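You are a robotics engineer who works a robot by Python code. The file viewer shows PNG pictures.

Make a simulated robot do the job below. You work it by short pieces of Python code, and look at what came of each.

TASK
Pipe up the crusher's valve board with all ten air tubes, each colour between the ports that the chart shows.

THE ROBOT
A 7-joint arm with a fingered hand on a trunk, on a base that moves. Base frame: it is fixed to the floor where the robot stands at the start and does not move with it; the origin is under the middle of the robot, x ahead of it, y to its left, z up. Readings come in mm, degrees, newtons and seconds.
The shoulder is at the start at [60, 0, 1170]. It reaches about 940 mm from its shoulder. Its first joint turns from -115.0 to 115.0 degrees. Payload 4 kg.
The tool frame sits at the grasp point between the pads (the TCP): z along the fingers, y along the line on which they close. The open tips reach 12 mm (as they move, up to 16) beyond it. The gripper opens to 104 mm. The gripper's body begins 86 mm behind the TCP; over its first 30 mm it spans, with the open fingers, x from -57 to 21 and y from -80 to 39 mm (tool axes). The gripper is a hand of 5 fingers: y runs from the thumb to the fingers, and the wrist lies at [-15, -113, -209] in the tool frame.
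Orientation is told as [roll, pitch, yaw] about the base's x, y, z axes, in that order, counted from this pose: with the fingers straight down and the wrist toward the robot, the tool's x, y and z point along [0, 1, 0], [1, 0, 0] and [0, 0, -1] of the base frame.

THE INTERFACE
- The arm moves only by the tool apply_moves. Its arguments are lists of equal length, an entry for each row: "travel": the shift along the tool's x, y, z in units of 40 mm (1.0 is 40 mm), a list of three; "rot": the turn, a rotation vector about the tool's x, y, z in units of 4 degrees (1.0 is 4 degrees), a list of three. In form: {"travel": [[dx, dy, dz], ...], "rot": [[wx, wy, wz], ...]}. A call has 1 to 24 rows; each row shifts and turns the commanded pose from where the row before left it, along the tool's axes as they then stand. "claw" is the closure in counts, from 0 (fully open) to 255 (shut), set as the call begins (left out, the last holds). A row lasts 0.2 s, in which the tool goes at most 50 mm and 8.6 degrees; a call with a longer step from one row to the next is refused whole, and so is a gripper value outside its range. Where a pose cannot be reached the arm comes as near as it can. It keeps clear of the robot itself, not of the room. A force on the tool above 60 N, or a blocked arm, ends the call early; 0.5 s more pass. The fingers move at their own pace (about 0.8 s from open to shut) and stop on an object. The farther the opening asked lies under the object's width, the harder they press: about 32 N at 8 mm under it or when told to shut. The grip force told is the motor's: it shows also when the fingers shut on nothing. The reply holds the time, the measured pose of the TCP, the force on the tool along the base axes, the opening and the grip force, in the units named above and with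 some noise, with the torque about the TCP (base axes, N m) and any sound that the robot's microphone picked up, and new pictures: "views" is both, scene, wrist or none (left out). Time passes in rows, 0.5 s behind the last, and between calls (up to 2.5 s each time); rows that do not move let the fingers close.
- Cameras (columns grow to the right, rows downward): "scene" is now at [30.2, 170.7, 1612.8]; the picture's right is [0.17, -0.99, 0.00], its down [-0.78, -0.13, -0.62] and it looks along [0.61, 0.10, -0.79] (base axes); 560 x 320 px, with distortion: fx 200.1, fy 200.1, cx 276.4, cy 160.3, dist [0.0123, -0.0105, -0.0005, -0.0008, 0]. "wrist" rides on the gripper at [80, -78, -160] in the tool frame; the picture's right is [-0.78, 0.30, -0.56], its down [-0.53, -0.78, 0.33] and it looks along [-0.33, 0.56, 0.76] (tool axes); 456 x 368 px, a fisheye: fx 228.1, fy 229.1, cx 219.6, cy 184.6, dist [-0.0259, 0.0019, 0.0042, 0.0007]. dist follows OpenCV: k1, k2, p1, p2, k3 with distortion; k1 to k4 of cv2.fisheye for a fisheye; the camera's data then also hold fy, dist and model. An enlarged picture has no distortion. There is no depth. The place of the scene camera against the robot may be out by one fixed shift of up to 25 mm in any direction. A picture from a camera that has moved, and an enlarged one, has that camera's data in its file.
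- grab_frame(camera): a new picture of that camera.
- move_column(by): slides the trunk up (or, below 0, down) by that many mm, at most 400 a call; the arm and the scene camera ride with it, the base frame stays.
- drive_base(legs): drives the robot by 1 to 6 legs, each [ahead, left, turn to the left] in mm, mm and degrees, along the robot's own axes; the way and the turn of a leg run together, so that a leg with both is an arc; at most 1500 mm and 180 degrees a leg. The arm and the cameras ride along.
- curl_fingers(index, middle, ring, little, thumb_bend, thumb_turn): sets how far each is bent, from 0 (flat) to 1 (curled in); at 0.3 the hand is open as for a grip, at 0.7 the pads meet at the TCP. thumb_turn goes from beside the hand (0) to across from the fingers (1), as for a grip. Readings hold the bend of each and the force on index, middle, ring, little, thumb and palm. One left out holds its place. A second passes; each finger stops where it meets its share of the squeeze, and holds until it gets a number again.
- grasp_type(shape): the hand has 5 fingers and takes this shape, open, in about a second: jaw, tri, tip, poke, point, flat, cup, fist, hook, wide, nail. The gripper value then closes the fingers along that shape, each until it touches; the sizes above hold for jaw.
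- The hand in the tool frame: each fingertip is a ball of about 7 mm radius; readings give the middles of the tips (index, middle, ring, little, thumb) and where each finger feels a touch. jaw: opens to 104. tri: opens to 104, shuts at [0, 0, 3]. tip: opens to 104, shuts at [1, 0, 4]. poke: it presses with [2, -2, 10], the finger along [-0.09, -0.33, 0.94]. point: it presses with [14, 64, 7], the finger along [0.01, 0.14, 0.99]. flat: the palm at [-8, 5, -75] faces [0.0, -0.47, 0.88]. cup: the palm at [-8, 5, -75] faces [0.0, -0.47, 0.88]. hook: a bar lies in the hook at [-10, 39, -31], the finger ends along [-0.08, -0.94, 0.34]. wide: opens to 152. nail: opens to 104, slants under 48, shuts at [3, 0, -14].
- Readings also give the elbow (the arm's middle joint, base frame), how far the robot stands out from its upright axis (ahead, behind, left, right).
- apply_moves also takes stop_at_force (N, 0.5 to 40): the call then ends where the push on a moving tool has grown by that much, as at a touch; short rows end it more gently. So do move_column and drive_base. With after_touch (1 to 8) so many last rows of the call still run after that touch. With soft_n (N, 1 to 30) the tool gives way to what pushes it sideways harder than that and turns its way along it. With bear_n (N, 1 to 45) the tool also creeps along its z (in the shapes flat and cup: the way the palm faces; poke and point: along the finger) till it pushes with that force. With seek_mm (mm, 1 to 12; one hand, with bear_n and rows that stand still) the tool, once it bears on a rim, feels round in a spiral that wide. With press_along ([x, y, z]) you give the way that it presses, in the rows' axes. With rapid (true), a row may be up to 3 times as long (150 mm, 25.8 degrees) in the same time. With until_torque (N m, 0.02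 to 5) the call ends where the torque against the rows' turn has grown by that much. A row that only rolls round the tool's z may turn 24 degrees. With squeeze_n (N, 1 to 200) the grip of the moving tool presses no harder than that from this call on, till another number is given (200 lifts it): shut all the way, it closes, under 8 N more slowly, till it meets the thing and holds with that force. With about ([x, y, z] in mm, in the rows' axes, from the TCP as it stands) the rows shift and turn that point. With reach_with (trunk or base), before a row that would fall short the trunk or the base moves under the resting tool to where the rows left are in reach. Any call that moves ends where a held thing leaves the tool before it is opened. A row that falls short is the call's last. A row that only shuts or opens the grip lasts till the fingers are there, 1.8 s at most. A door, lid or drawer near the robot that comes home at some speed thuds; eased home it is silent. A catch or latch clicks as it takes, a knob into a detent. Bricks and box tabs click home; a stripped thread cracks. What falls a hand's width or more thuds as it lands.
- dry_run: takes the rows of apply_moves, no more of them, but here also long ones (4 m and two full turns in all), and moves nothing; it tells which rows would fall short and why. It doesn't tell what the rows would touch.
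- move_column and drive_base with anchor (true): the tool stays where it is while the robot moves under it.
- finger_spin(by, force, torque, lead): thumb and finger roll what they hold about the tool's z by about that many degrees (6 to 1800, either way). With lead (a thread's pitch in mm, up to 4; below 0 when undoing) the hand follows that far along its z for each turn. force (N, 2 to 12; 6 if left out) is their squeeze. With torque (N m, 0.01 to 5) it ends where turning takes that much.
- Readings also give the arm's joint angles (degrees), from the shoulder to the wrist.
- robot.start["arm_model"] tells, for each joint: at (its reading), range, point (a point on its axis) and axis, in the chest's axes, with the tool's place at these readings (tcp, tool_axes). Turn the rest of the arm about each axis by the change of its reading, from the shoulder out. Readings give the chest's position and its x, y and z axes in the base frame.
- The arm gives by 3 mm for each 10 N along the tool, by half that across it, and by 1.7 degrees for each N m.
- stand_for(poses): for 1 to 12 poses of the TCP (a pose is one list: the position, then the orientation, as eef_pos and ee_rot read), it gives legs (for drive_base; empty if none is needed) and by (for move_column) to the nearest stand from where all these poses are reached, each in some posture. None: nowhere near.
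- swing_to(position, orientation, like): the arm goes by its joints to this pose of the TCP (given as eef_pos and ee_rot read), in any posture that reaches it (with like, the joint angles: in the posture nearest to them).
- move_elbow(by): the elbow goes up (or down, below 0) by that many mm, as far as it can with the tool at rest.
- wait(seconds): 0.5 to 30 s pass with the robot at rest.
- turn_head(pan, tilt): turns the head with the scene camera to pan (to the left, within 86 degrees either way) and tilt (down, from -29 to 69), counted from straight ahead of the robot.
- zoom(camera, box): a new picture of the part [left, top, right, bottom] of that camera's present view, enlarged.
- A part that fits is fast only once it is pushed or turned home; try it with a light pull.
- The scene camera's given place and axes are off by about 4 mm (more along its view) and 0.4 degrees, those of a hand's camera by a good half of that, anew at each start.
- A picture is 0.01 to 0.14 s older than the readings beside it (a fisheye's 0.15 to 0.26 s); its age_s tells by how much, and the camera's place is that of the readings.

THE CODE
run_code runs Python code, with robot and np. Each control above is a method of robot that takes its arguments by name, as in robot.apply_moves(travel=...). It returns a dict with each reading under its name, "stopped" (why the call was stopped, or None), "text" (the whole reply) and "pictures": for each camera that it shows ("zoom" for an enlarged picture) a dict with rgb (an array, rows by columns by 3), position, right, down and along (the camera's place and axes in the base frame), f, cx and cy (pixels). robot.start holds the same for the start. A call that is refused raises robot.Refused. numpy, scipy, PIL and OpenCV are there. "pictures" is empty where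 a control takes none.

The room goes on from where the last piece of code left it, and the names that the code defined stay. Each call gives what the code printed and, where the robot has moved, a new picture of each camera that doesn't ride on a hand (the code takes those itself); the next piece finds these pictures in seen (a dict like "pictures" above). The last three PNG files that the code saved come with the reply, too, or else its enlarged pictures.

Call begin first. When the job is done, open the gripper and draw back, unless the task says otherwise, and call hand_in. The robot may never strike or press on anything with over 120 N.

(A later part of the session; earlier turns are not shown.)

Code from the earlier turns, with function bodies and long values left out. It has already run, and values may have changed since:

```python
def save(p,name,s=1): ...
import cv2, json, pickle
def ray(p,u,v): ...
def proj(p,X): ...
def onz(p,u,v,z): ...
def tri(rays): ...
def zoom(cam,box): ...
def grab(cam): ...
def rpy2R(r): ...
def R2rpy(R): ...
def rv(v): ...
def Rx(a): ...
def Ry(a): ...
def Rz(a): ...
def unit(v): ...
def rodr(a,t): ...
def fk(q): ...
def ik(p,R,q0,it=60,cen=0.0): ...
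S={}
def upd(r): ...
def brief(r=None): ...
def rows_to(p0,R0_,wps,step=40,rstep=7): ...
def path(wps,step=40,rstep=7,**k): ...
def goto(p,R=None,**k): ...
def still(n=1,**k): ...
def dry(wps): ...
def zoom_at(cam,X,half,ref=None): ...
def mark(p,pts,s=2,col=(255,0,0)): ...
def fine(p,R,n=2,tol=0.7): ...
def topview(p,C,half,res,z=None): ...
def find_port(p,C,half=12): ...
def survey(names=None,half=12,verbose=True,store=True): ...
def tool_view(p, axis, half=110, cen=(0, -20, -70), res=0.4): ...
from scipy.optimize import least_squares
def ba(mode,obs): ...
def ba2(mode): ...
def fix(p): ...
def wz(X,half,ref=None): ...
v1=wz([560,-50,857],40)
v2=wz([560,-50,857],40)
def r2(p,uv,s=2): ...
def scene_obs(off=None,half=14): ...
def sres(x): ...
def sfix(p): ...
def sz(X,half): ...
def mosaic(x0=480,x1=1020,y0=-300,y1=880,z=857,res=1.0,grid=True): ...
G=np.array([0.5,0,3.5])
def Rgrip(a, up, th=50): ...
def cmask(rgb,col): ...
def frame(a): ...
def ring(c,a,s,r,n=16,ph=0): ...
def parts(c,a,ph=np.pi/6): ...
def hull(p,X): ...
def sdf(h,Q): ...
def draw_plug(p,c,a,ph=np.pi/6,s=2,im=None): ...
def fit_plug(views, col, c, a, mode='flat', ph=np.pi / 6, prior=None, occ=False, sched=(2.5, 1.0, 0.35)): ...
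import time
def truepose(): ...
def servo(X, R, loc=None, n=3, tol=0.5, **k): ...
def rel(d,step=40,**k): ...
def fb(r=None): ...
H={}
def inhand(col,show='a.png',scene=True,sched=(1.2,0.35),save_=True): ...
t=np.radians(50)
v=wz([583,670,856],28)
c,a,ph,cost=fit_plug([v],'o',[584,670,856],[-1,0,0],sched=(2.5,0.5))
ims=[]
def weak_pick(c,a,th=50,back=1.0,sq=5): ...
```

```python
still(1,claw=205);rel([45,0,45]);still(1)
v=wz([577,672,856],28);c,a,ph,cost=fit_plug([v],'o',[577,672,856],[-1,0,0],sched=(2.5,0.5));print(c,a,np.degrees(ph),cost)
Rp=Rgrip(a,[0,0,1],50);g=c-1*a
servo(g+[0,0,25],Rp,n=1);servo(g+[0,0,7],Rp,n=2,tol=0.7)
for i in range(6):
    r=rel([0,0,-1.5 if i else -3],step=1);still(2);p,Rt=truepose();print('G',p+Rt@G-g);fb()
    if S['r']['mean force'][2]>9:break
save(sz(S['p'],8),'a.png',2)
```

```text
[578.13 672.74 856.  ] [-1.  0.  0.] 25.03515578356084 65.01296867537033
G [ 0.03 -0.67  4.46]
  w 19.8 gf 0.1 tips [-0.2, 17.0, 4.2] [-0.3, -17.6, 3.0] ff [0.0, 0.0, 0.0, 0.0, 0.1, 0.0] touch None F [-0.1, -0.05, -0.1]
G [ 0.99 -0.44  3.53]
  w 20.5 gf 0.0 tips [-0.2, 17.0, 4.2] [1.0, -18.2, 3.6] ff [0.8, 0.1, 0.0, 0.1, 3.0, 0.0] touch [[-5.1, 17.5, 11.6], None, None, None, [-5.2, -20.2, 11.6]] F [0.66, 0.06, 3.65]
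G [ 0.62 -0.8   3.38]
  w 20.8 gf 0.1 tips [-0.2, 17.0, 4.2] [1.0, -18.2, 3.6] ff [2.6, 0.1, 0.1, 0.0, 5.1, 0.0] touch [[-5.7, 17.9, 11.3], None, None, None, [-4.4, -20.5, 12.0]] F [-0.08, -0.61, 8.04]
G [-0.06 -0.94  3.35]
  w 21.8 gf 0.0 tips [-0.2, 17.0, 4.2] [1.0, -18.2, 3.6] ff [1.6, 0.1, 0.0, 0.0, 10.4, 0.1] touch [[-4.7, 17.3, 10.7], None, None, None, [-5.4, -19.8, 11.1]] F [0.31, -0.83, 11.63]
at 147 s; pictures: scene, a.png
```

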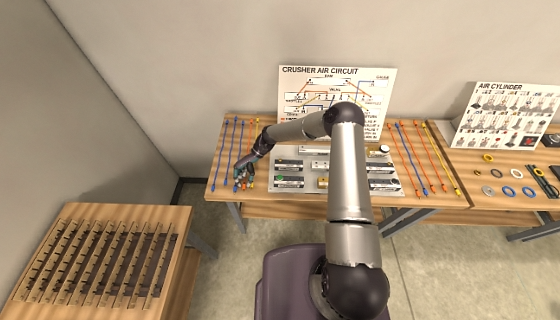

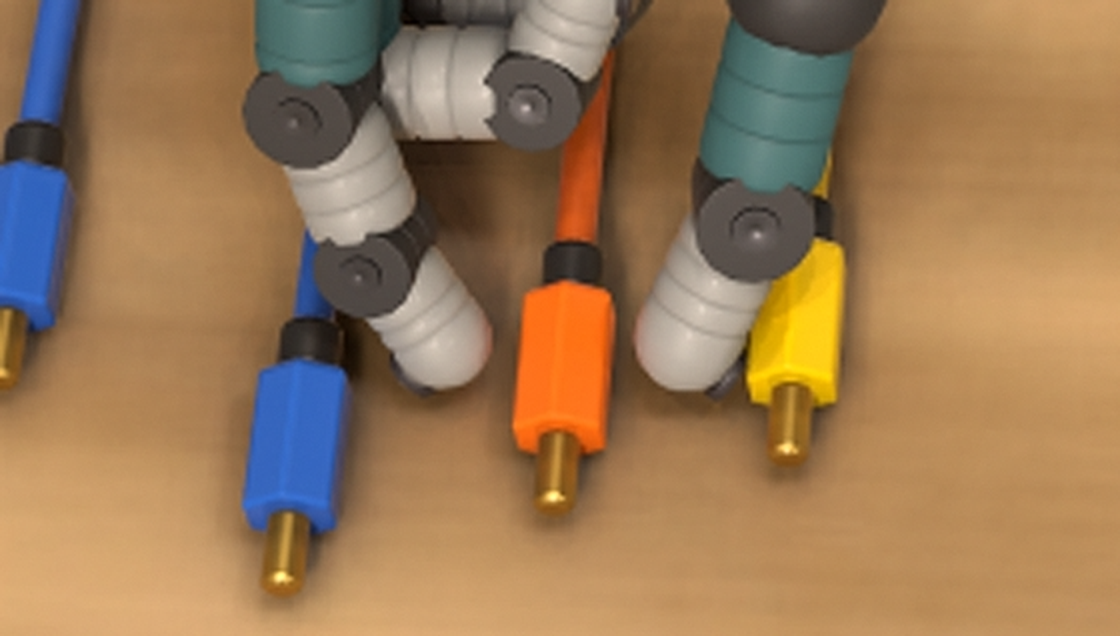

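```python
r=rel([0,0,2.5],step=1);r=still(5,claw=255,squeeze_n=10);fb();p,Rt=truepose();print('G',p+Rt@G-g)
r=rel([0,0,1.8],step=1);r=still(2);fb();p,Rt=truepose();print('G',p+Rt@G-g)
r=rel([-40,0,0],step=5);fb();p,Rt=truepose();print('G',p+Rt@G)
if not r['stopped']:
    r=rel([-46,0,0],step=5);fb();p,Rt=truepose();print('G',p+Rt@G)
save(sz(S['p'],12),'a.png',2)
```

```text
w 13.9 gf 9.3 tips [0.7, 11.0, 3.8] [2.2, -11.6, 2.1] ff [5.1, 0.0, 0.0, 0.1, 5.5, 0.0] touch [[-1.2, 7.2, 5.8], None, None, None, [-0.1, -6.8, 3.6]] F [0.16, -0.14, 2.59]
G [ 0.37 -0.48  2.57]
  w 11.7 gf 4.3 tips [1.5, 11.8, 3.1] [0.6, -10.7, 1.7] ff [2.9, 0.0, 0.1, 0.1, 3.1, 0.0] touch [[-0.9, 5.9, 5.4], None, None, None, [-0.3, -5.5, 5.5]] F [-0.21, -0.15, 1.25]
G [1.28 0.33 3.53]
  w 11.0 gf 4.1 tips [1.5, 11.8, 3.1] [1.1, -10.7, 2.9] ff [3.0, 0.0, 0.0, 0.0, 3.2, 0.0] touch [[-1.2, 7.2, 4.4], None, None, None, [0.2, -6.2, 5.2]] F [0.4, 0.0, 1.1]
G [540.75 671.22 859.3 ]
  w 8.9 gf 4.1 tips [1.2, 9.8, 3.5] [2.2, -9.8, 2.7] ff [2.9, 0.1, 0.0, 0.0, 2.8, 0.0] touch [[-0.1, 5.9, 4.9], None, None, None, [0.1, -4.7, 4.9]] F [0.3, -0.4, -0.2]
G [494.16 672.9  859.72]
at 156 s; pictures: scene, a.png
```

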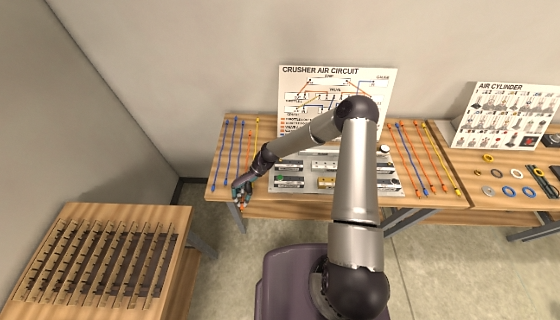

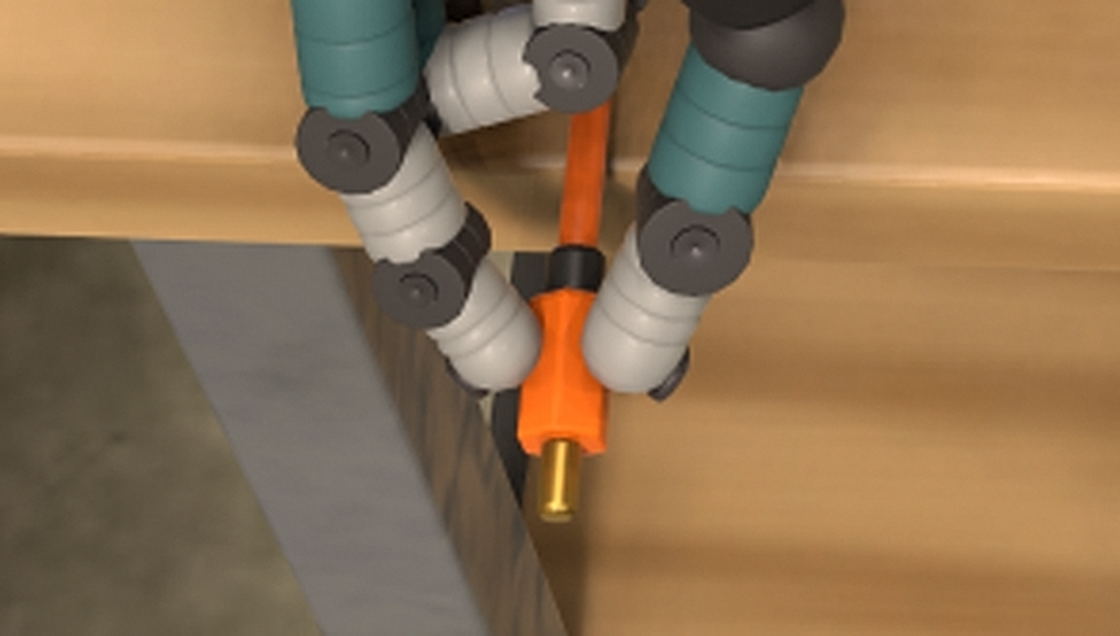

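```python
still(4,claw=200);upd(robot.wait(seconds=1));fb()
p,Rt=truepose();g=p+Rt@G
v=wz(g-[0,0,6],32);s_=sz(g,12)
c,a,ph,cost=fit_plug([v,s_],'o',g-[0,0,8],[-1,0,-0.3],'free',occ=True);print(c,a,ph,cost)
save(draw_plug(v,c,a,ph),'a.png');save(draw_plug(s_,c,a,ph),'b.png')
```

```text
w 22.2 gf 0.0 tips [0.0, 18.0, 4.4] [-0.3, -20.0, 3.1] ff [0.0, 0.0, 0.0, 0.0, 0.0, 0.0] touch None F [-0.05, -0.06, 0.06]
[491.28 673.01 850.14] [-0.98  0.02 -0.18] 0.4185462142893603 32.98969940918818
at 158 s; pictures: scene, a.png, b.png
```

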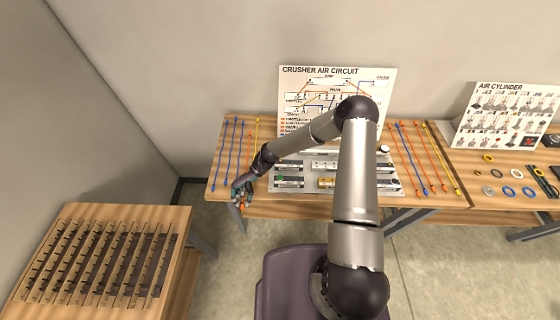

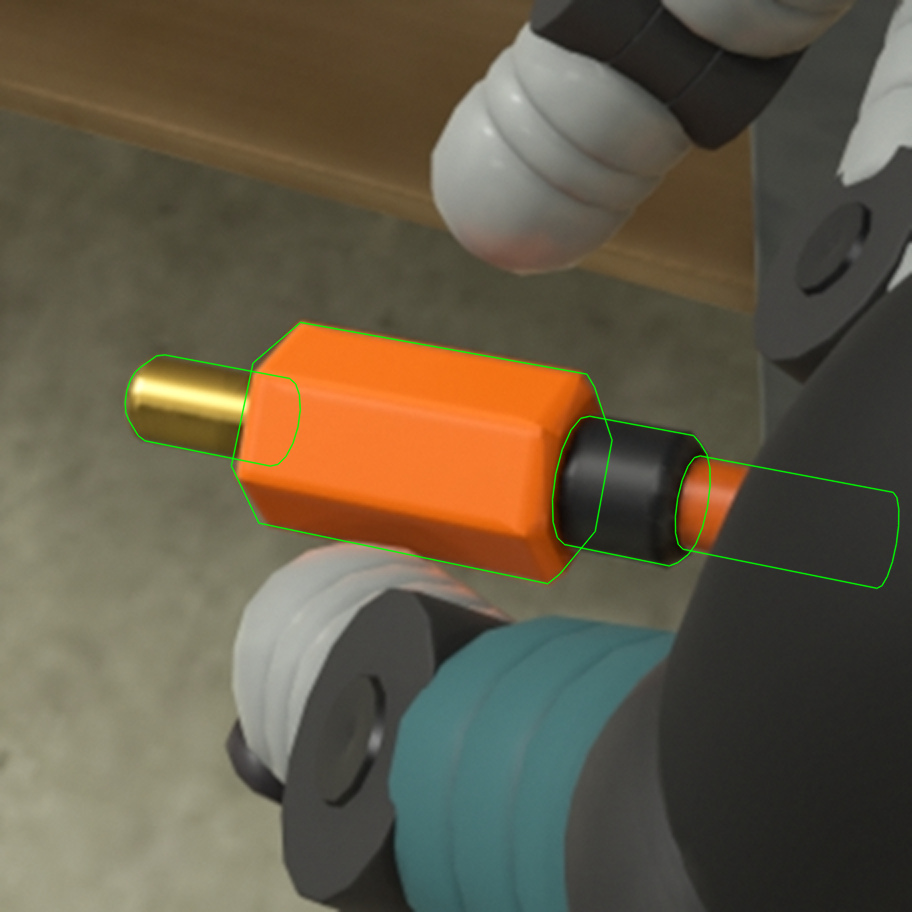

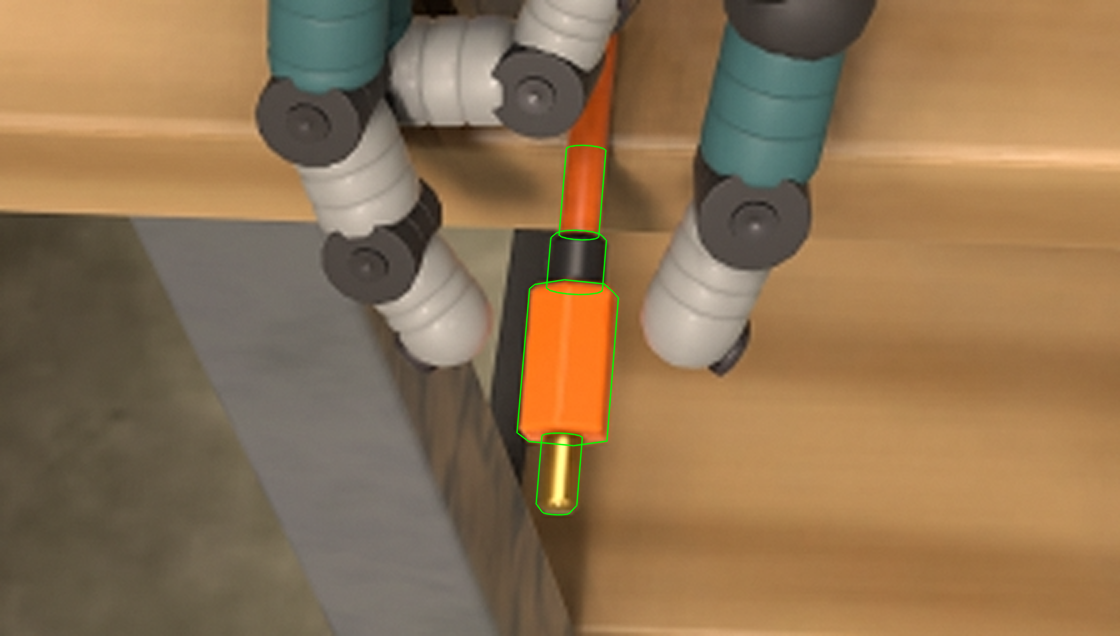

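```python
G=np.array([0.8,0,3.2])
Rp=Rgrip(a,[0,0,1],48);d=Rp@np.array([-np.cos(np.radians(48)),0,np.sin(np.radians(48))]);g=c-1*a+0.7*d
print(servo(g,Rp,step=4)-g)
r=still(5,claw=255,squeeze_n=12);fb()
t=np.radians(48);H.update(c=np.array([1,0,3.5]),a=np.array([np.sin(t),0,np.cos(t)]),ph=ph)
inhand('o','a.png')
r=still(5,claw=255,squeeze_n=25);fb()
upd(robot.wait(seconds=2));fb()
inhand('o','b.png')
```

```text
[-0.6  -0.01 -0.19]
  w 8.2 gf 12.3 tips [1.4, 10.0, 3.8] [-0.8, -12.3, 3.3] ff [9.8, 0.1, 0.1, 0.0, 10.0, 0.0] touch [[1.8, 4.8, 3.4], None, None, None, [-1.2, -8.1, 4.6]] F [-0.02, 0.12, 0.11]
inhand c [ 2.05 -1.2   1.81] theta 53.8 side -9.9 along 0.4 off -2.4 world a [-0.99 -0.15 -0.07] tip [469.75 668.55 849.94] cost 15.0
  w 5.8 gf 25.4 tips [1.5, 8.5, 3.7] [-0.7, -13.0, 2.9] ff [22.9, 0.0, 0.1, 0.0, 22.8, 0.1] touch [[0.7, 4.9, 3.3], None, None, None, [-0.9, -6.7, 3.5]] F [-0.09, -0.31, 0.2]
  w 6.6 gf 24.7 tips [1.5, 8.5, 3.7] [3.0, -11.9, 3.2] ff [22.0, 0.0, 0.0, 0.0, 21.8, 0.1] touch [[2.4, 7.0, 2.7], None, None, None, [2.0, -6.8, 3.0]] F [-0.11, 0.05, 0.0]
inhand c [ 4.51 -1.67 -1.21] theta 55.7 side -4.3 along -0.8 off -5.1 world a [-1.   -0.05 -0.04] tip [468.95 670.18 854.38] cost 18.2
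at 168 s; pictures: scene, a.png, b.png
```

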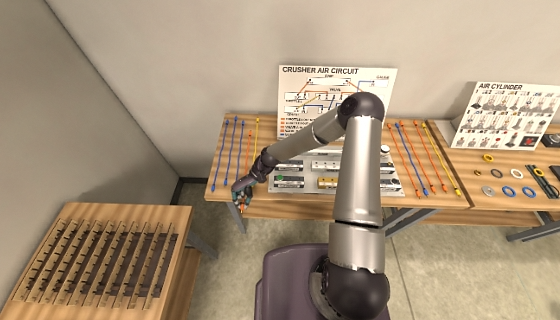

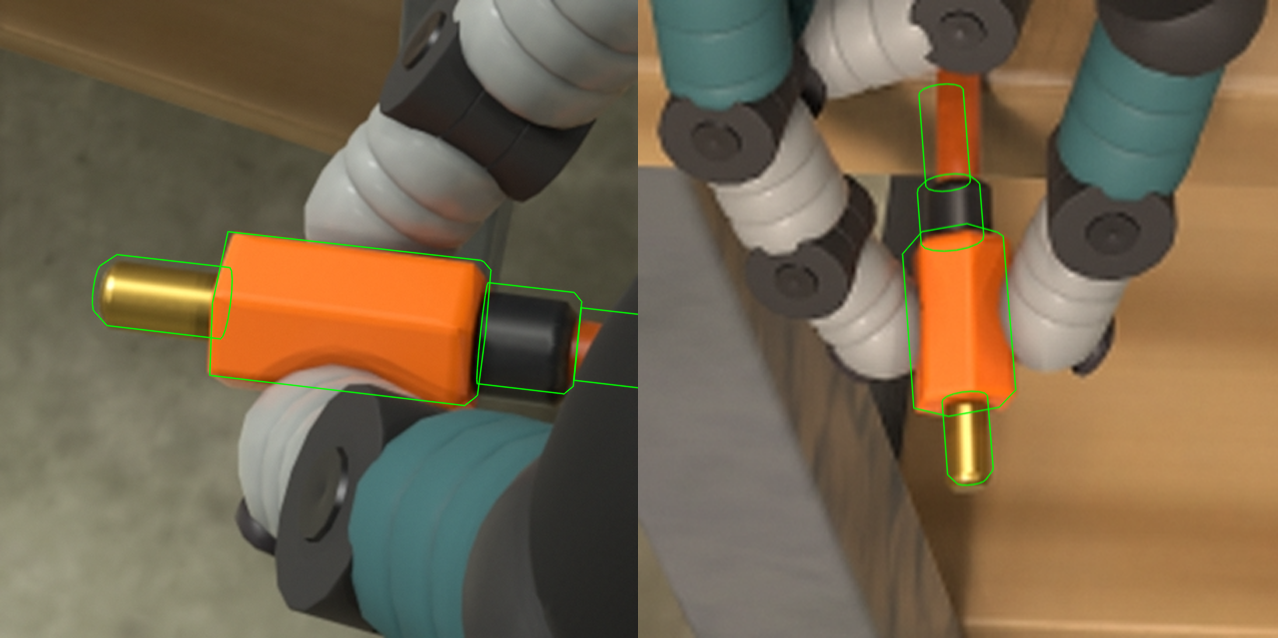

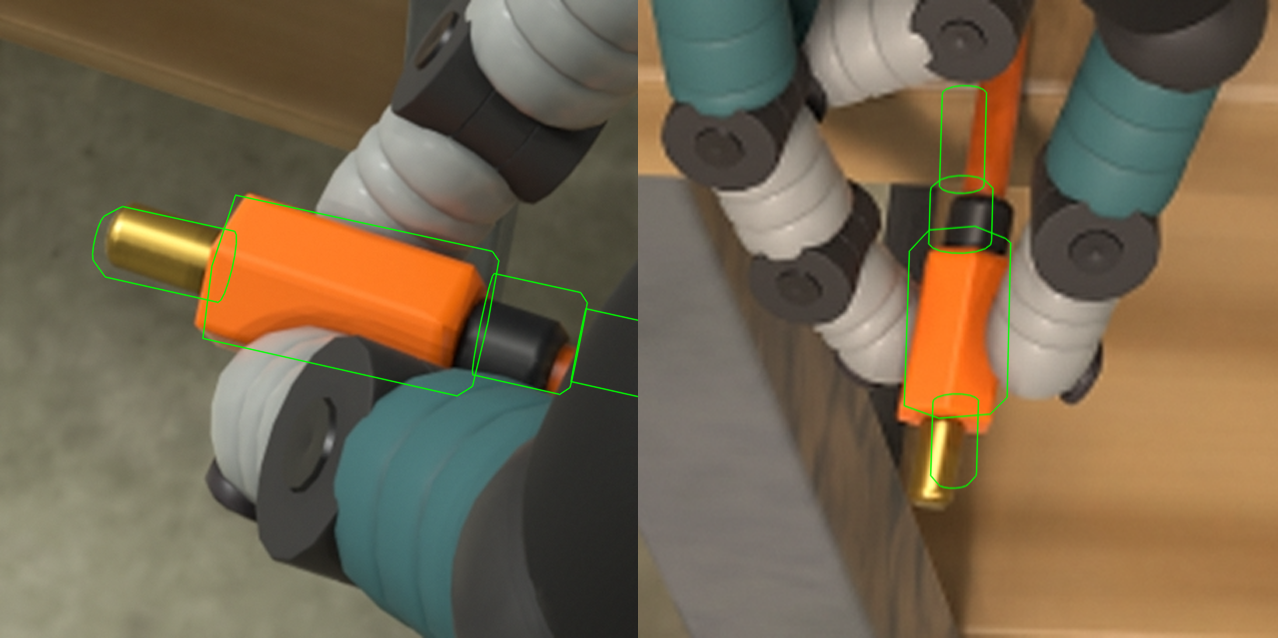

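```python
r=still(3,squeeze_n=12);fb()
ims=[]
for i in range(4):
    upd(robot.wait(seconds=2));fb();ims.append(wz(S['p']+S['R']@G,28)['rgb'])
save(np.vstack([np.hstack(ims[:2]),np.hstack(ims[2:])]),'a.png')
```

```text
w 7.0 gf 12.3 tips [0.4, 10.2, 3.9] [1.3, -11.8, 3.0] ff [11.7, 0.0, 0.0, 0.1, 11.8, 0.1] touch [[2.0, 6.3, 2.1], None, None, None, [0.3, -6.3, 4.0]] F [0.1, -0.44, -0.15]
  w 6.6 gf 11.8 tips [0.4, 10.2, 3.9] [0.0, -11.5, 3.4] ff [10.6, 0.0, 0.0, 0.1, 10.7, 0.0] touch [[1.2, 5.3, 2.2], None, None, None, [-1.3, -6.6, 3.9]] F [0.06, -0.01, 0.17]
  w 6.6 gf 11.6 tips [0.4, 10.2, 3.9] [0.0, -11.5, 3.4] ff [10.7, 0.0, 0.1, 0.1, 10.7, 0.0] touch [[1.5, 6.2, 2.9], None, None, None, [-1.0, -7.0, 3.7]] F [-0.15, -0.15, -0.14]
  w 6.6 gf 12.3 tips [0.4, 10.2, 3.9] [0.0, -11.5, 3.4] ff [10.6, 0.0, 0.1, 0.0, 10.7, 0.0] touch [[1.6, 6.1, 3.1], None, None, None, [-1.6, -7.7, 3.2]] F [-0.03, -0.14, 0.15]
  w 6.6 gf 11.9 tips [0.4, 10.2, 3.9] [0.0, -11.5, 3.4] ff [10.6, 0.0, 0.0, 0.0, 10.8, 0.0] touch [[1.3, 6.6, 3.1], None, None, None, [-1.1, -7.3, 3.5]] F [-0.04, -0.08, 0.0]
at 177 s; pictures: scene, a.png
```

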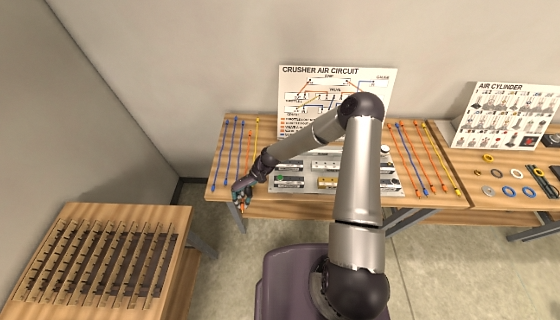

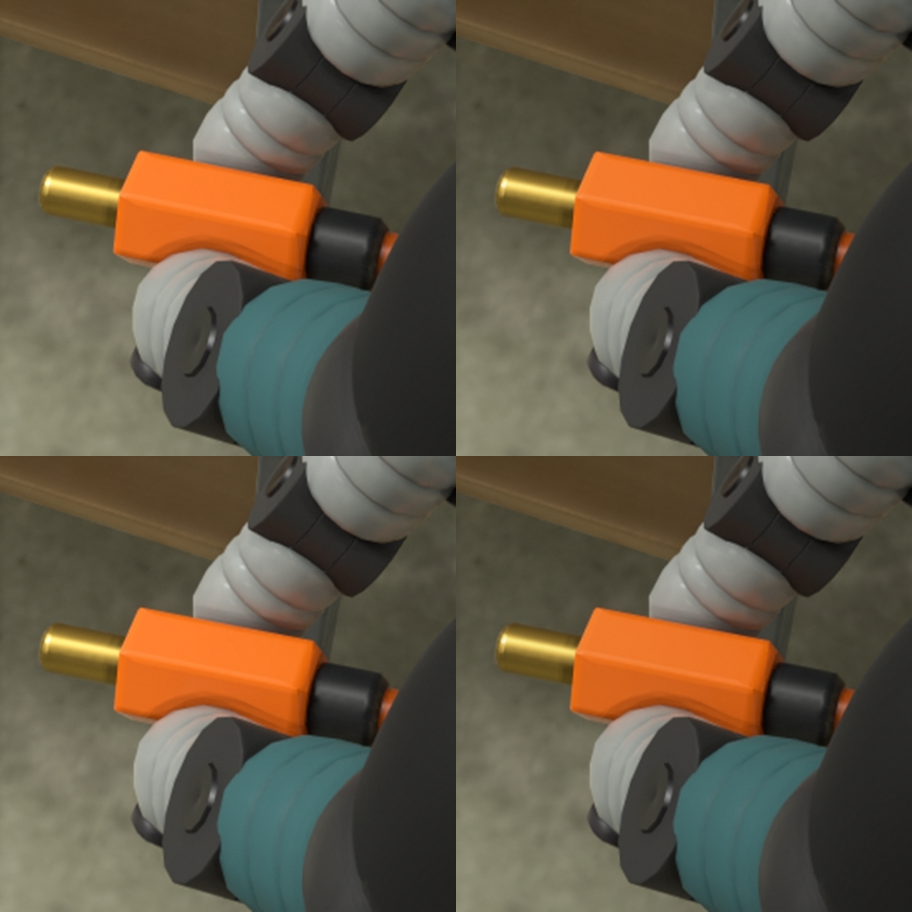

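```python
def Rins(az,th=50):
    # plug straight down, the hand coming from azimuth az (180 = from the robot)
    return Rgrip([0,0,-1],[np.cos(np.radians(az)),np.sin(np.radians(az)),0],th)
print(R2rpy(Rins(180)))
r=path([([500,672,900],rpy2R([25,0,90])),([530,660,960],rpy2R([-10,0,90]))],step=15,rstep=5);fb();brief()
save(sz([680,660,930],45),'a.png',2);save(wz(S['p']+S['R']@G,28),'b.png')
```

```text
[-50.   0.  90.]
  w 6.5 gf 12.2 tips [0.4, 10.2, 3.9] [0.0, -11.5, 3.4] ff [10.8, 0.1, 0.1, 0.0, 10.8, 0.0] touch [[0.9, 5.9, 2.2], None, None, None, [-1.2, -6.5, 3.5]] F [0.2, 0.7, 0.0]
t 179.6 p [529.9, 660.5, 958.2] rot [-9.9, -0.1, 90.1] F [0.2, 0.7, 0.0] w 6.5 q [16.4, 40.9, 51.2, 123.9, 8.1, 4.7, -81.3]
at 181 s; pictures: scene, a.png, b.png
```

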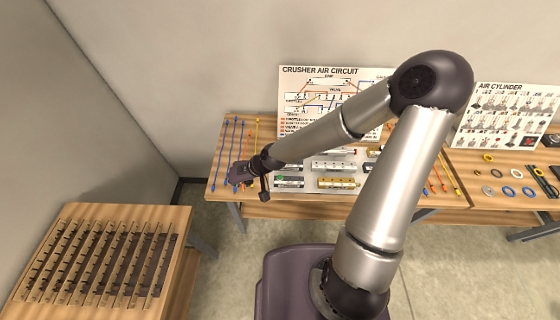

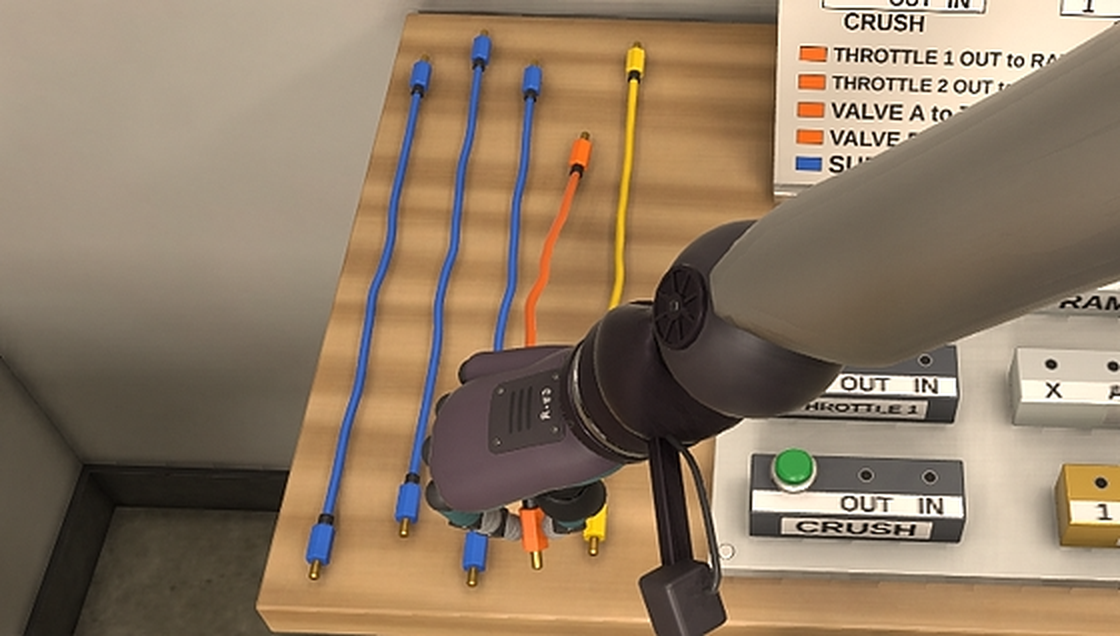

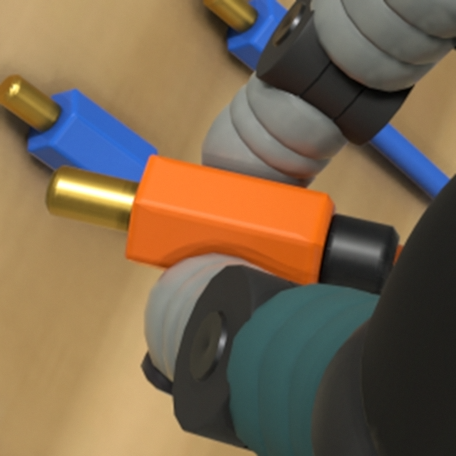

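```python
def brass(rgb):
    hsv=cv2.cvtColor(np.ascontiguousarray(rgb).astype(np.float32)/255,cv2.COLOR_RGB2HSV);h,s,v=hsv[...,0],hsv[...,1],hsv[...,2]
    sg=lambda x:1/(1+np.exp(-np.clip(x,-30,30)))
    return np.clip(sg((h-34)/1.2)*sg((62-h)/2)*sg((s-0.52)/0.03)+sg((h-44)/1.5)*sg((66-h)/2)*sg((s-0.2)/0.03)*sg((v-0.8)/0.03),0,1)
SPH=np.array([unit(x) for x in np.random.default_rng(0).normal(size=(150,3))])
def thumb_hulls(v):
    ft=np.array(S['r']['fingertips'])[4];p,R=v['p'],v['R'];out=[]
    ch=[(ft,9.0),(ft+[0,-13,-19],11.5),(np.array([4,-32,-50.]),13),(np.array([8,-32,-62.]),16.5),(np.array([10,-33,-90.]),16)]
    for (c1,r1),(c2,r2) in zip(ch[:-1],ch[1:]): out.append(hull(v,p+np.vstack([c1+r1*SPH,c2+r2*SPH])@R.T))
    return out
MP=dict(rs=6.85,ln=11.,lc=8.,rn=3.,rc=4.2,hl=11.)
def parts(c,a,ph=np.pi/6):
    m=MP;h=m['hl']
    return dict(sleeve=np.vstack([ring(c,a,h,m['rs'],6,ph),ring(c,a,-h+.9,m['rs'],6,ph),ring(c,a,-h,m['rs']-.9,6,ph)]),
      collar=np.vstack([ring(c,a,-h,m['rc']),ring(c,a,-h-m['lc']+.7,m['rc']),ring(c,a,-h-m['lc'],m['rc']-.7)]),
      nip=np.vstack([ring(c,a,h,m['rn']),ring(c,a,h+m['ln']-1.1,m['rn']),ring(c,a,h+m['ln'],m['rn']-1.1)]),
      tube=np.vstack([ring(c,a,-h-m['lc'],3),ring(c,a,-32,3)]))
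def edge_pts(p,c,a,ph,occ=()):
    # visible silhouette samples: (part, edge start, edge end (vertex numbers), fraction)
    pt=parts(c,a,ph);uv={k:proj(p,X) for k,X in pt.items()};Hh={};idx={}
    for k in uv: idx[k]=cv2.convexHull(uv[k].astype(np.float32),returnPoints=False)[:,0];Hh[k]=uv[k][idx[k]]
    kk=p['f']/((c-p['position'])@p['along']);s=(p['position']-c)@a;out=[]
    for k in ['sleeve','nip','collar']:
        I=idx[k];cen=Hh[k].mean(0)
        for i,j in zip(I,np.roll(I,-1)):
            L=np.linalg.norm(uv[k][j]-uv[k][i]);n=max(1,int(round(L/kk/0.6)))
            if L<0.3*kk:continue
            for f in (np.arange(n)+.5)/n:
                q=uv[k][i]*(1-f)+uv[k][j]*f;nn=(uv[k][j]-uv[k][i])[::-1]*[1,-1]/L
                if nn@(q-cen)<0:nn=-nn
                out.append((k,i,j,f,q,nn))
    Q=np.array([o[4] for o in out]);D={k:sdf(Hh[k],Q)/kk for k in Hh};K=np.array([o[0] for o in out])
    vis=np.ones(len(out),bool)
    vis&=~((K=='nip')&(D['sleeve']<0.8));vis&=~((K=='collar')&((D['sleeve']<0.8)|(D['tube']<0.6)))
    if s>8: vis&=~((K=='sleeve')&(D['nip']<0.6))
    if s<-8: vis&=~((K=='sleeve')&(D['collar']<0.6))
    for h in occ: vis&=sdf(h,Q)>0
    Hh_,W=p['rgb'].shape[:2];vis&=(Q[:,0]>2)&(Q[:,0]<W-3)&(Q[:,1]>2)&(Q[:,1]<Hh_-3)
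    return [o for o,v in zip(out,vis) if v],kk
def prep(p,col):
    if p.get('_col')!=col:
        p['_col']=col;p['_m']={'sleeve':cmask(p['rgb'],col),'nip':brass(p['rgb']),'collar':cmask(p['rgb'],'k')};p['_f']=p['rgb'].astype(np.float32)
def efit(views,col,c,a,ph=np.pi/6,flat=False,prior=None,occs=None,rng=(3,2,1.2,0.7,0.5),shift=None):
    c=np.array(c,float);a=unit(a);u,w=frame(a);x=np.zeros(6+2*len(views))
    def pose(x):
        aa=unit(a+np.radians(x[3])*u+np.radians(x[4])*w);u2,w2=frame(aa);e=np.cos(ph)*u+np.sin(ph)*w
        return c+x[:3],aa,np.arctan2(e@w2,e@u2)+np.radians(x[5])
    sig=np.r_[[30,30,0.02,60,0.1,30.] if flat else [30,30,30,40,40,60.],np.repeat(shift if shift is not None else [1e-3]*len(views),2)]
    for rg in rng:
        cc,aa,pp=pose(x);M=[]
        for iv,p in enumerate(views):
            prep(p,col);E,kk=edge_pts(p,cc,aa,pp,occs[iv] if occs else ())
            if not E:continue
            Q=np.array([e[4] for e in E])+x[6+2*iv:8+2*iv]*kk;N=np.array([e[5] for e in E]);K=np.array([e[0] for e in E])
            st=0.5;T=np.arange(-(rg*kk+4),rg*kk+4.01,st);X=(Q[:,None]+T[None,:,None]*N[:,None]).astype(np.float32)
            pr=cv2.remap(p['_f'],X[...,0],X[...,1],cv2.INTER_LINEAR,borderMode=cv2.BORDER_REPLICATE);ms=np.zeros(X.shape[:2],np.float32)
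            for k in p['_m']: ms[K==k]=cv2.remap(p['_m'][k],X[...,0],X[...,1],cv2.INTER_LINEAR,borderMode=cv2.BORDER_REPLICATE)[K==k]
            from scipy.ndimage import gaussian_filter1d as gf
            gm=np.linalg.norm(gf(pr,2.0,axis=1,order=1),axis=2);dm=-gf(ms,4.0,axis=1,order=1)*10
            sc=np.minimum(gm,8+0.2*gm)*(np.clip(dm,0,1)+0.04)*(np.abs(T)<=rg*kk+1);j=np.clip(sc.argmax(1),4,len(T)-5);ii=np.arange(len(E))
            jj=j[:,None]+np.arange(-3,4);j=np.clip(jj[ii,gm[ii[:,None],jj].argmax(1)],1,len(T)-2)
            y0,y1,y2=gm[ii,j-1],gm[ii,j],gm[ii,j+1];t=T[j]+st*np.clip(0.5*(y0-y2)/np.minimum(y0-2*y1+y2,-1e-6),-1,1)
            wt=np.clip(y1/4,0,1)*np.clip(dm[ii,j]*2+0.1,0,1)
            M.append((iv,p,K,np.array([e[1] for e in E]),np.array([e[2] for e in E]),np.array([e[3] for e in E]),Q+t[:,None]*N,N,wt,kk))
        def res(x,raw=False):
            cc,aa,pp=pose(x);pt=parts(cc,aa,pp);out=[]
            for iv,p,K,I,J,F,Tg,N,wt,kk in M:
                q=np.zeros((len(K),2))
                for k in ['sleeve','nip','collar']:
                    s=K==k
                    if s.any(): uv=proj(p,pt[k]);q[s]=uv[I[s]]*(1-F[s,None])+uv[J[s]]*F[s,None]
                e=((q+x[6+2*iv:8+2*iv]*kk-Tg)*N).sum(1)/kk
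                if raw: out.append((e,wt));continue
                s0=max(0.12,rg*0.25,0.4/kk);e=e/s0;out.append(np.sign(e)*np.sqrt(np.log1p(e**2))*wt*0.5)
            if raw:return out
            out.append(x/sig)
            if prior:out.append(prior(cc,aa))
            return np.concatenate(out)
        s=least_squares(res,x,x_scale=np.r_[1,1,1,4,4,10,np.ones(2*len(views))],max_nfev=12,jac=lambda x:np.stack([(res(x+d)-res(x-d))/(2*np.abs(d).sum()) for d in np.diag(np.r_[.02,.02,.02,.1,.1,.3,np.full(2*len(views),.02)])],1));x=s.x
    rr=res(x,True);qual=[float(((np.abs(e)<0.3)*wt).sum()/len(e)) for e,wt in rr]
    return (*pose(x),qual,x[6:])
def inhand(col,show='a.png',scene=False,quiet=False):
    ref=fix(grab('wrist'));p,R=ref['p'],ref['R'];S['tp'],S['tR']=p,R
    ft=np.array(S['r']['fingertips']);mid=(ft[0]+ft[4])/2
    v=wz(p+R@(H['c']+3*H['a']),30,ref);occ=thumb_hulls(v)
    def prior(cc,aa):
        cl=R.T@(cc-p);al=R.T@aa;q=cl+al*((mid-cl)@al)
        return np.array([(q[1]-mid[1])/0.6,(q-mid)@unit(np.cross(al,[0,1,0]))/2.5])
    best=None
    for dph in (0,20,40):
        o=efit([v],col,p+R@H['c'],R@H['a'],H['ph']+np.radians(dph),prior=prior,occs=[occ])
        if best is None or o[3][0]>best[3][0]:best=o
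        if o[3][0]>0.85:break
    c,a,ph,q_,_=best
    H.update(c=R.T@(c-p),a=R.T@a,ph=ph,v=v,q=q_[0]);al=H['a'];q=H['c']-mid
    if not quiet:print('inhand c',H['c'],'theta %.1f side %.1f'%(np.degrees(np.arctan2(al[0],al[2])),np.degrees(np.arcsin(al[1]))),'along %.1f off %.1f'%(q@al,q@unit(np.cross(al,[0,1,0]))),'world a',a,'tip',c+22*a,'q %.2f'%q_[0])
    im=draw_plug(v,c,a,ph,s=1.4)
    for h in occ: cv2.polylines(im,[np.round(h*1.4).astype(np.int32)],True,(255,0,255),1)
    ims=[im]
    if scene:
        s_=sz(c,9);im=draw_plug(s_,c,a,ph,s=2);im=im[:,240:880];ims.append(cv2.resize(im,(640,ims[0].shape[0])))
    H['im']=np.hstack(ims)
    if show: save(H['im'],show)
    return c,a
t=np.radians(60);H.update(c=np.array([1,-1,2.5]),a=np.array([np.sin(t),0,np.cos(t)]))
t0=time.time();inhand('o',scene=True);print(time.time()-t0)
for vv in (v1,v2):
    o=efit([vv],'o',[541.2,-49.2,856],[-1,0,0]);print(o)
o=efit([v1,v2],'o',[541.2,-49.2,856],[-1,0,0]);print(o);save(np.hstack([draw_plug(v1,*o[:3],s=1.4),draw_plug(v2,*o[:3],s=1.4)]),'b.png')
```

```text
inhand c [ 1.15 -0.19  3.39] theta 57.2 side -3.7 along 0.6 off -0.7 world a [-0.73 -0.06 -0.68] tip [513.62 658.35 940.53] q 0.90
15.24958348274231
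(array([542.1 , -49.4 , 855.57]), array([-1.  ,  0.01, -0.  ]), np.float64(0.5570287173855044), [0.9834254384040833], array([-0.,  0.]))
(array([541.61, -49.11, 855.38]), array([-1.  ,  0.01,  0.01]), np.float64(0.487900591623916), [0.9757281541824341], array([-0., -0.]))
(array([541.78, -49.35, 857.18]), array([-1.  ,  0.01, -0.02]), np.float64(0.5312584775299494), [0.9724411368370056, 0.9350125193595886], array([-0., -0., -0.,  0.]))
at 185 s; pictures: a.png, b.png
```

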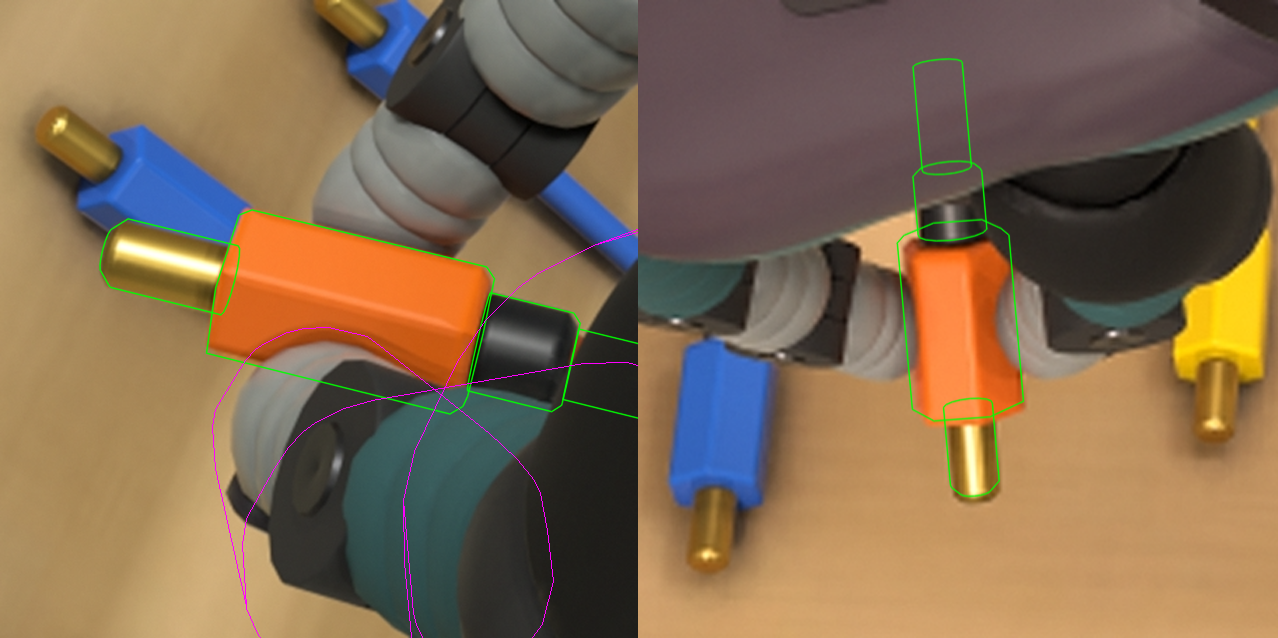

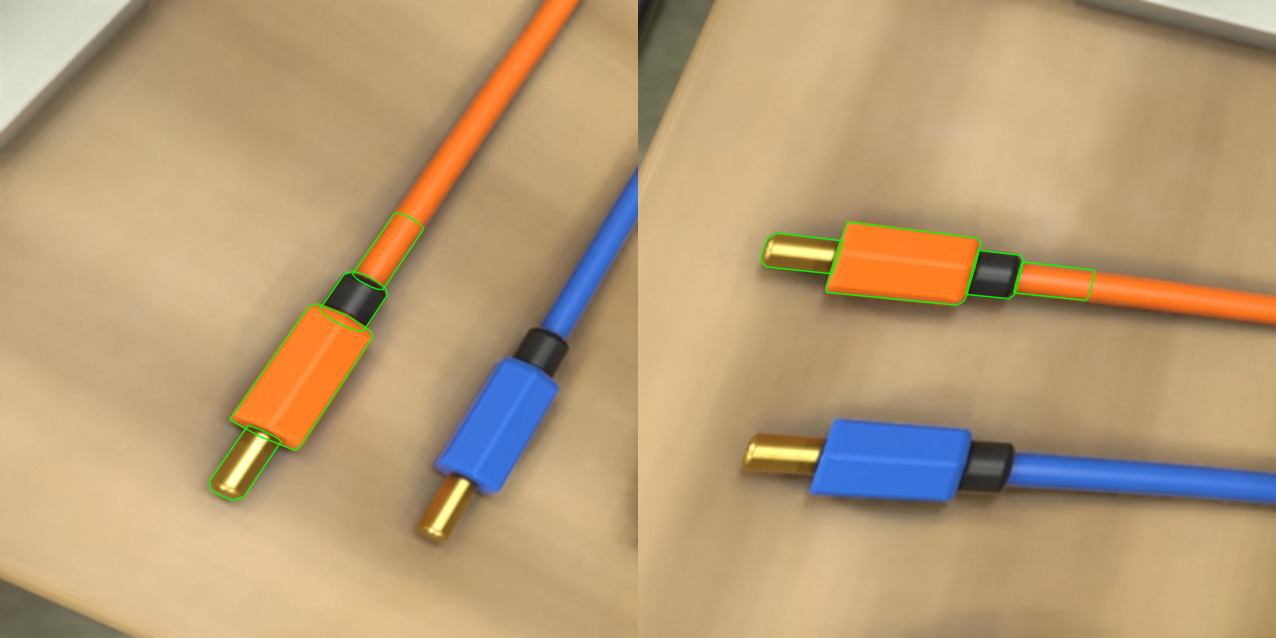

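```python
import os; print(os.cpu_count())
def cr(a,b): return np.array([a[1]*b[2]-a[2]*b[1],a[2]*b[0]-a[0]*b[2],a[0]*b[1]-a[1]*b[0]])
def frame(a):
    a=a/np.sqrt(a@a) if isinstance(a,np.ndarray) else unit(a);u=cr(a,(0,0,1) if abs(a[2])<0.9 else (1,0,0));u=u/np.sqrt(u@u);return u,cr(u,a)
def _loc(rings):
    return np.vstack([np.c_[r*np.cos(np.arange(n)*2*np.pi/n),r*np.sin(np.arange(n)*2*np.pi/n),np.full(n,s)] for s,r,n in rings])
LOC=dict(sleeve=_loc([(11,6.85,6),(-10.1,6.85,6),(-11,5.95,6)]),collar=_loc([(-11,4.2,16),(-18.3,4.2,16),(-19,3.5,16)]),nip=_loc([(11,3,16),(20.9,3,16),(22,1.9,16)]),tube=_loc([(-19,3,16),(-32,3,16)]))
def parts(c,a,ph=np.pi/6):
    a=np.asarray(a,float);u,w=frame(a);cs,sn=np.cos(ph),np.sin(ph);B=np.array([cs*u+sn*w,-sn*u+cs*w,a]);return {k:L@B+c for k,L in LOC.items()}
r=path([([590,600,1010],rpy2R([-57,0,90]))],step=15,rstep=5);fb();brief()
t0=time.time();inhand('o','b.png');print(time.time()-t0)
save(sz([680,620,930],50),'a.png',2)
```

```text
2
  w 7.0 gf 12.5 tips [0.4, 10.2, 3.9] [-0.7, -10.8, 3.2] ff [11.2, 0.0, 0.0, 0.0, 11.2, 0.0] touch [[0.7, 5.8, 3.1], None, None, None, [-0.9, -5.8, 3.7]] F [0.6, -0.1, 0.8]
t 187.5 p [588.6, 597.3, 1012.5] rot [-57.1, -0.5, 89.9] F [0.6, -0.1, 0.8] w 7.0 q [24.7, 39.7, 50.3, 142.2, -8.9, -46.4, -99.2]
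inhand c [ 0.57 -0.08  3.47] theta 62.1 side -7.9 along 0.6 off -0.4 world a [-0.09 -0.13 -0.99] tip [590.03 595.04 987.94] q 0.96
3.009521245956421
at 189 s; pictures: scene, b.png, a.png
```

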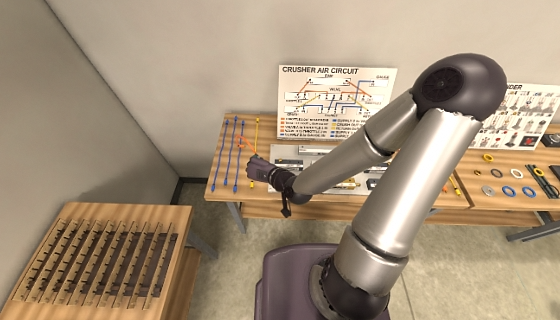

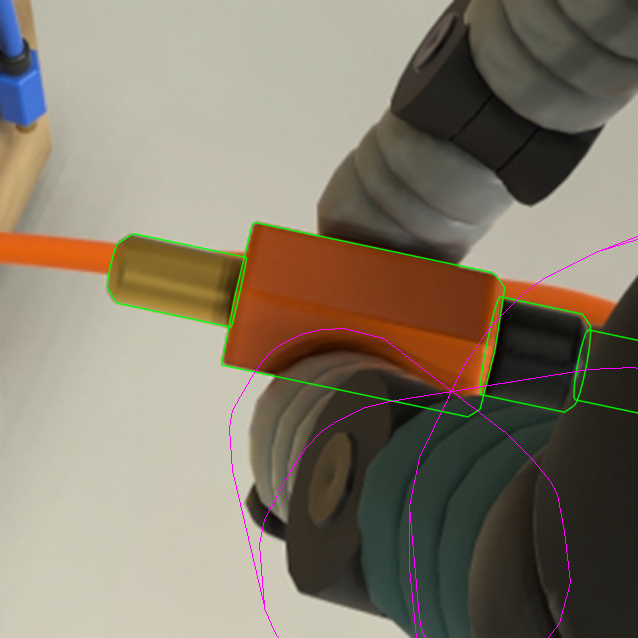

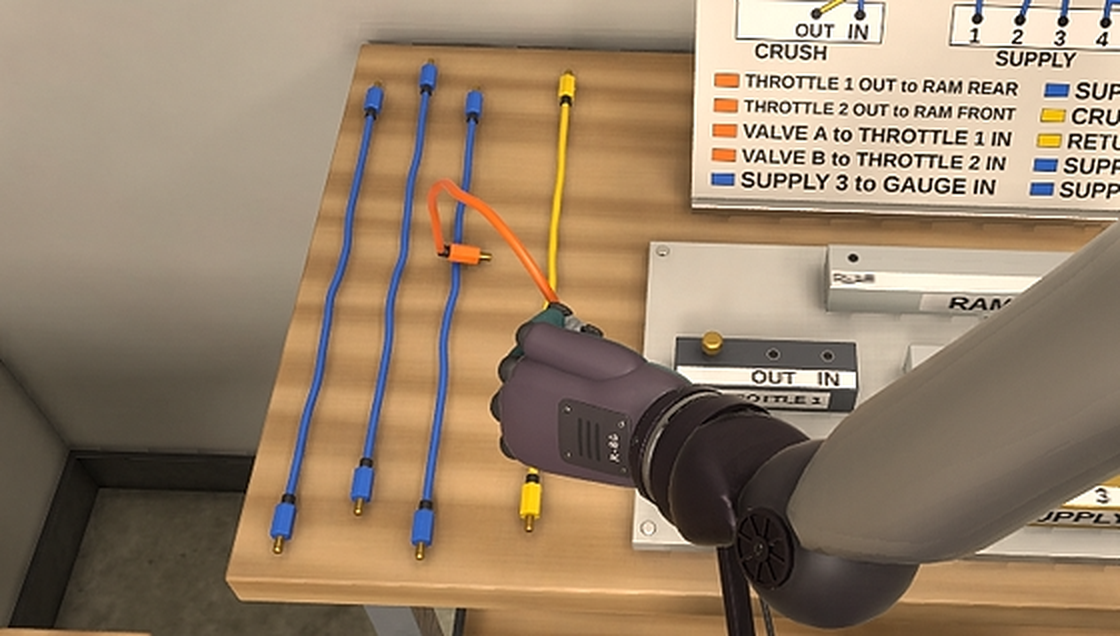

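```python
def Rplug(az):
    # tool attitude that puts the held plug straight down, hand toward azimuth az
    a=H['a'];e=unit(np.array([0,0,-1.])-a*(-a[2]));L=np.stack([a,e,np.cross(a,e)],1)
    A=np.array([0,0,-1.]);E=np.array([np.cos(np.radians(az)),np.sin(np.radians(az)),0]);W=np.stack([A,E,np.cross(A,E)],1)
    return W@L.T
wps=[([600,600,1130],Rins(180,55)),([540,560,1130],Rins(135,55)),([480,520,1110],Rins(90,55))]
print(dry(wps+[([480,520,980],Rins(90,55)),([760,416,930],Rins(100,60))]))
r=path(wps[:1],step=15);fb();save(sz([680,620,1000],55),'a.png',2)
```

```text
every row is in reach
fingertips at the last pose, as now bent (base frame): [[772.0, 415.0, 927.0], [751.0, 463.0, 966.0], [749.0, 459.0, 984.0], [748.0, 457.0, 997.0], [751.0, 411.0, 930.0]]
  w 6.6 gf 11.3 tips [0.4, 10.2, 3.9] [1.5, -12.0, 2.4] ff [10.7, 0.0, 0.0, 0.1, 10.8, 0.1] touch [[1.3, 5.9, 3.2], None, None, None, [1.1, -5.2, 4.2]] F [0.1, 0.0, 0.7]
at 192 s; pictures: scene, a.png
```

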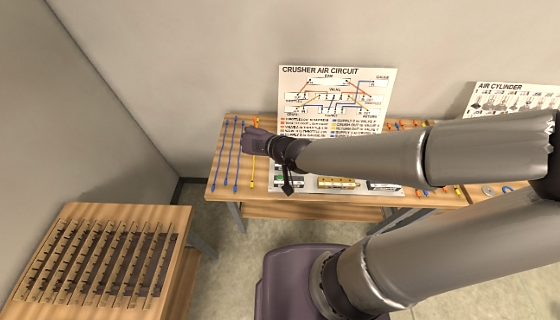

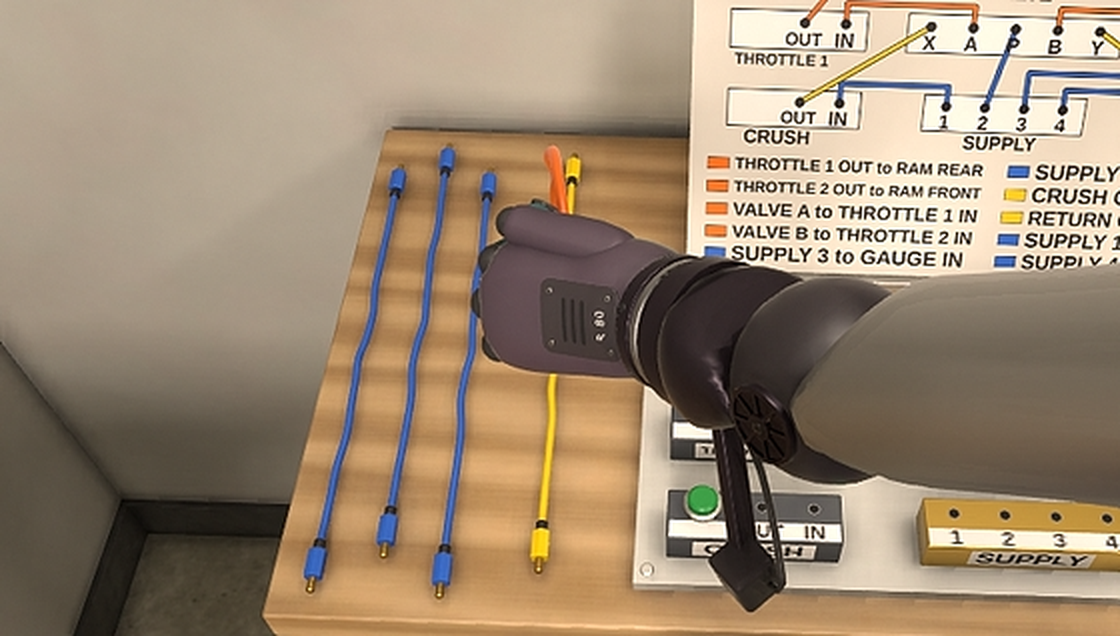

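```python
r=path([([560,560,1150],Rins(135,55)),([480,520,1130],Rins(90,55))],step=15,rstep=5);fb();brief();print(r['elbow'])
upd(robot.wait(seconds=1.5))
save(sz([480,450,1050],70),'a.png',2);save(grab('wrist'),'b.png',2)
```

```text
w 7.8 gf 11.3 tips [0.4, 10.2, 3.9] [0.4, -10.8, 2.6] ff [11.6, 0.0, 0.1, 0.0, 11.5, 0.0] touch [[1.5, 5.6, 4.1], None, None, None, [1.1, -6.2, 2.5]] F [-0.6, -1.0, 0.4]
t 199.4 p [480.0, 518.6, 1129.5] rot [-54.8, -0.4, -0.1] F [-0.6, -1.0, 0.4] w 7.8 q [75.5, -17.7, 132.2, 122.9, 129.9, -73.2, -115.7]
[185.9, 501.9, 1502.7]
at 202 s; pictures: scene, a.png, b.png
```

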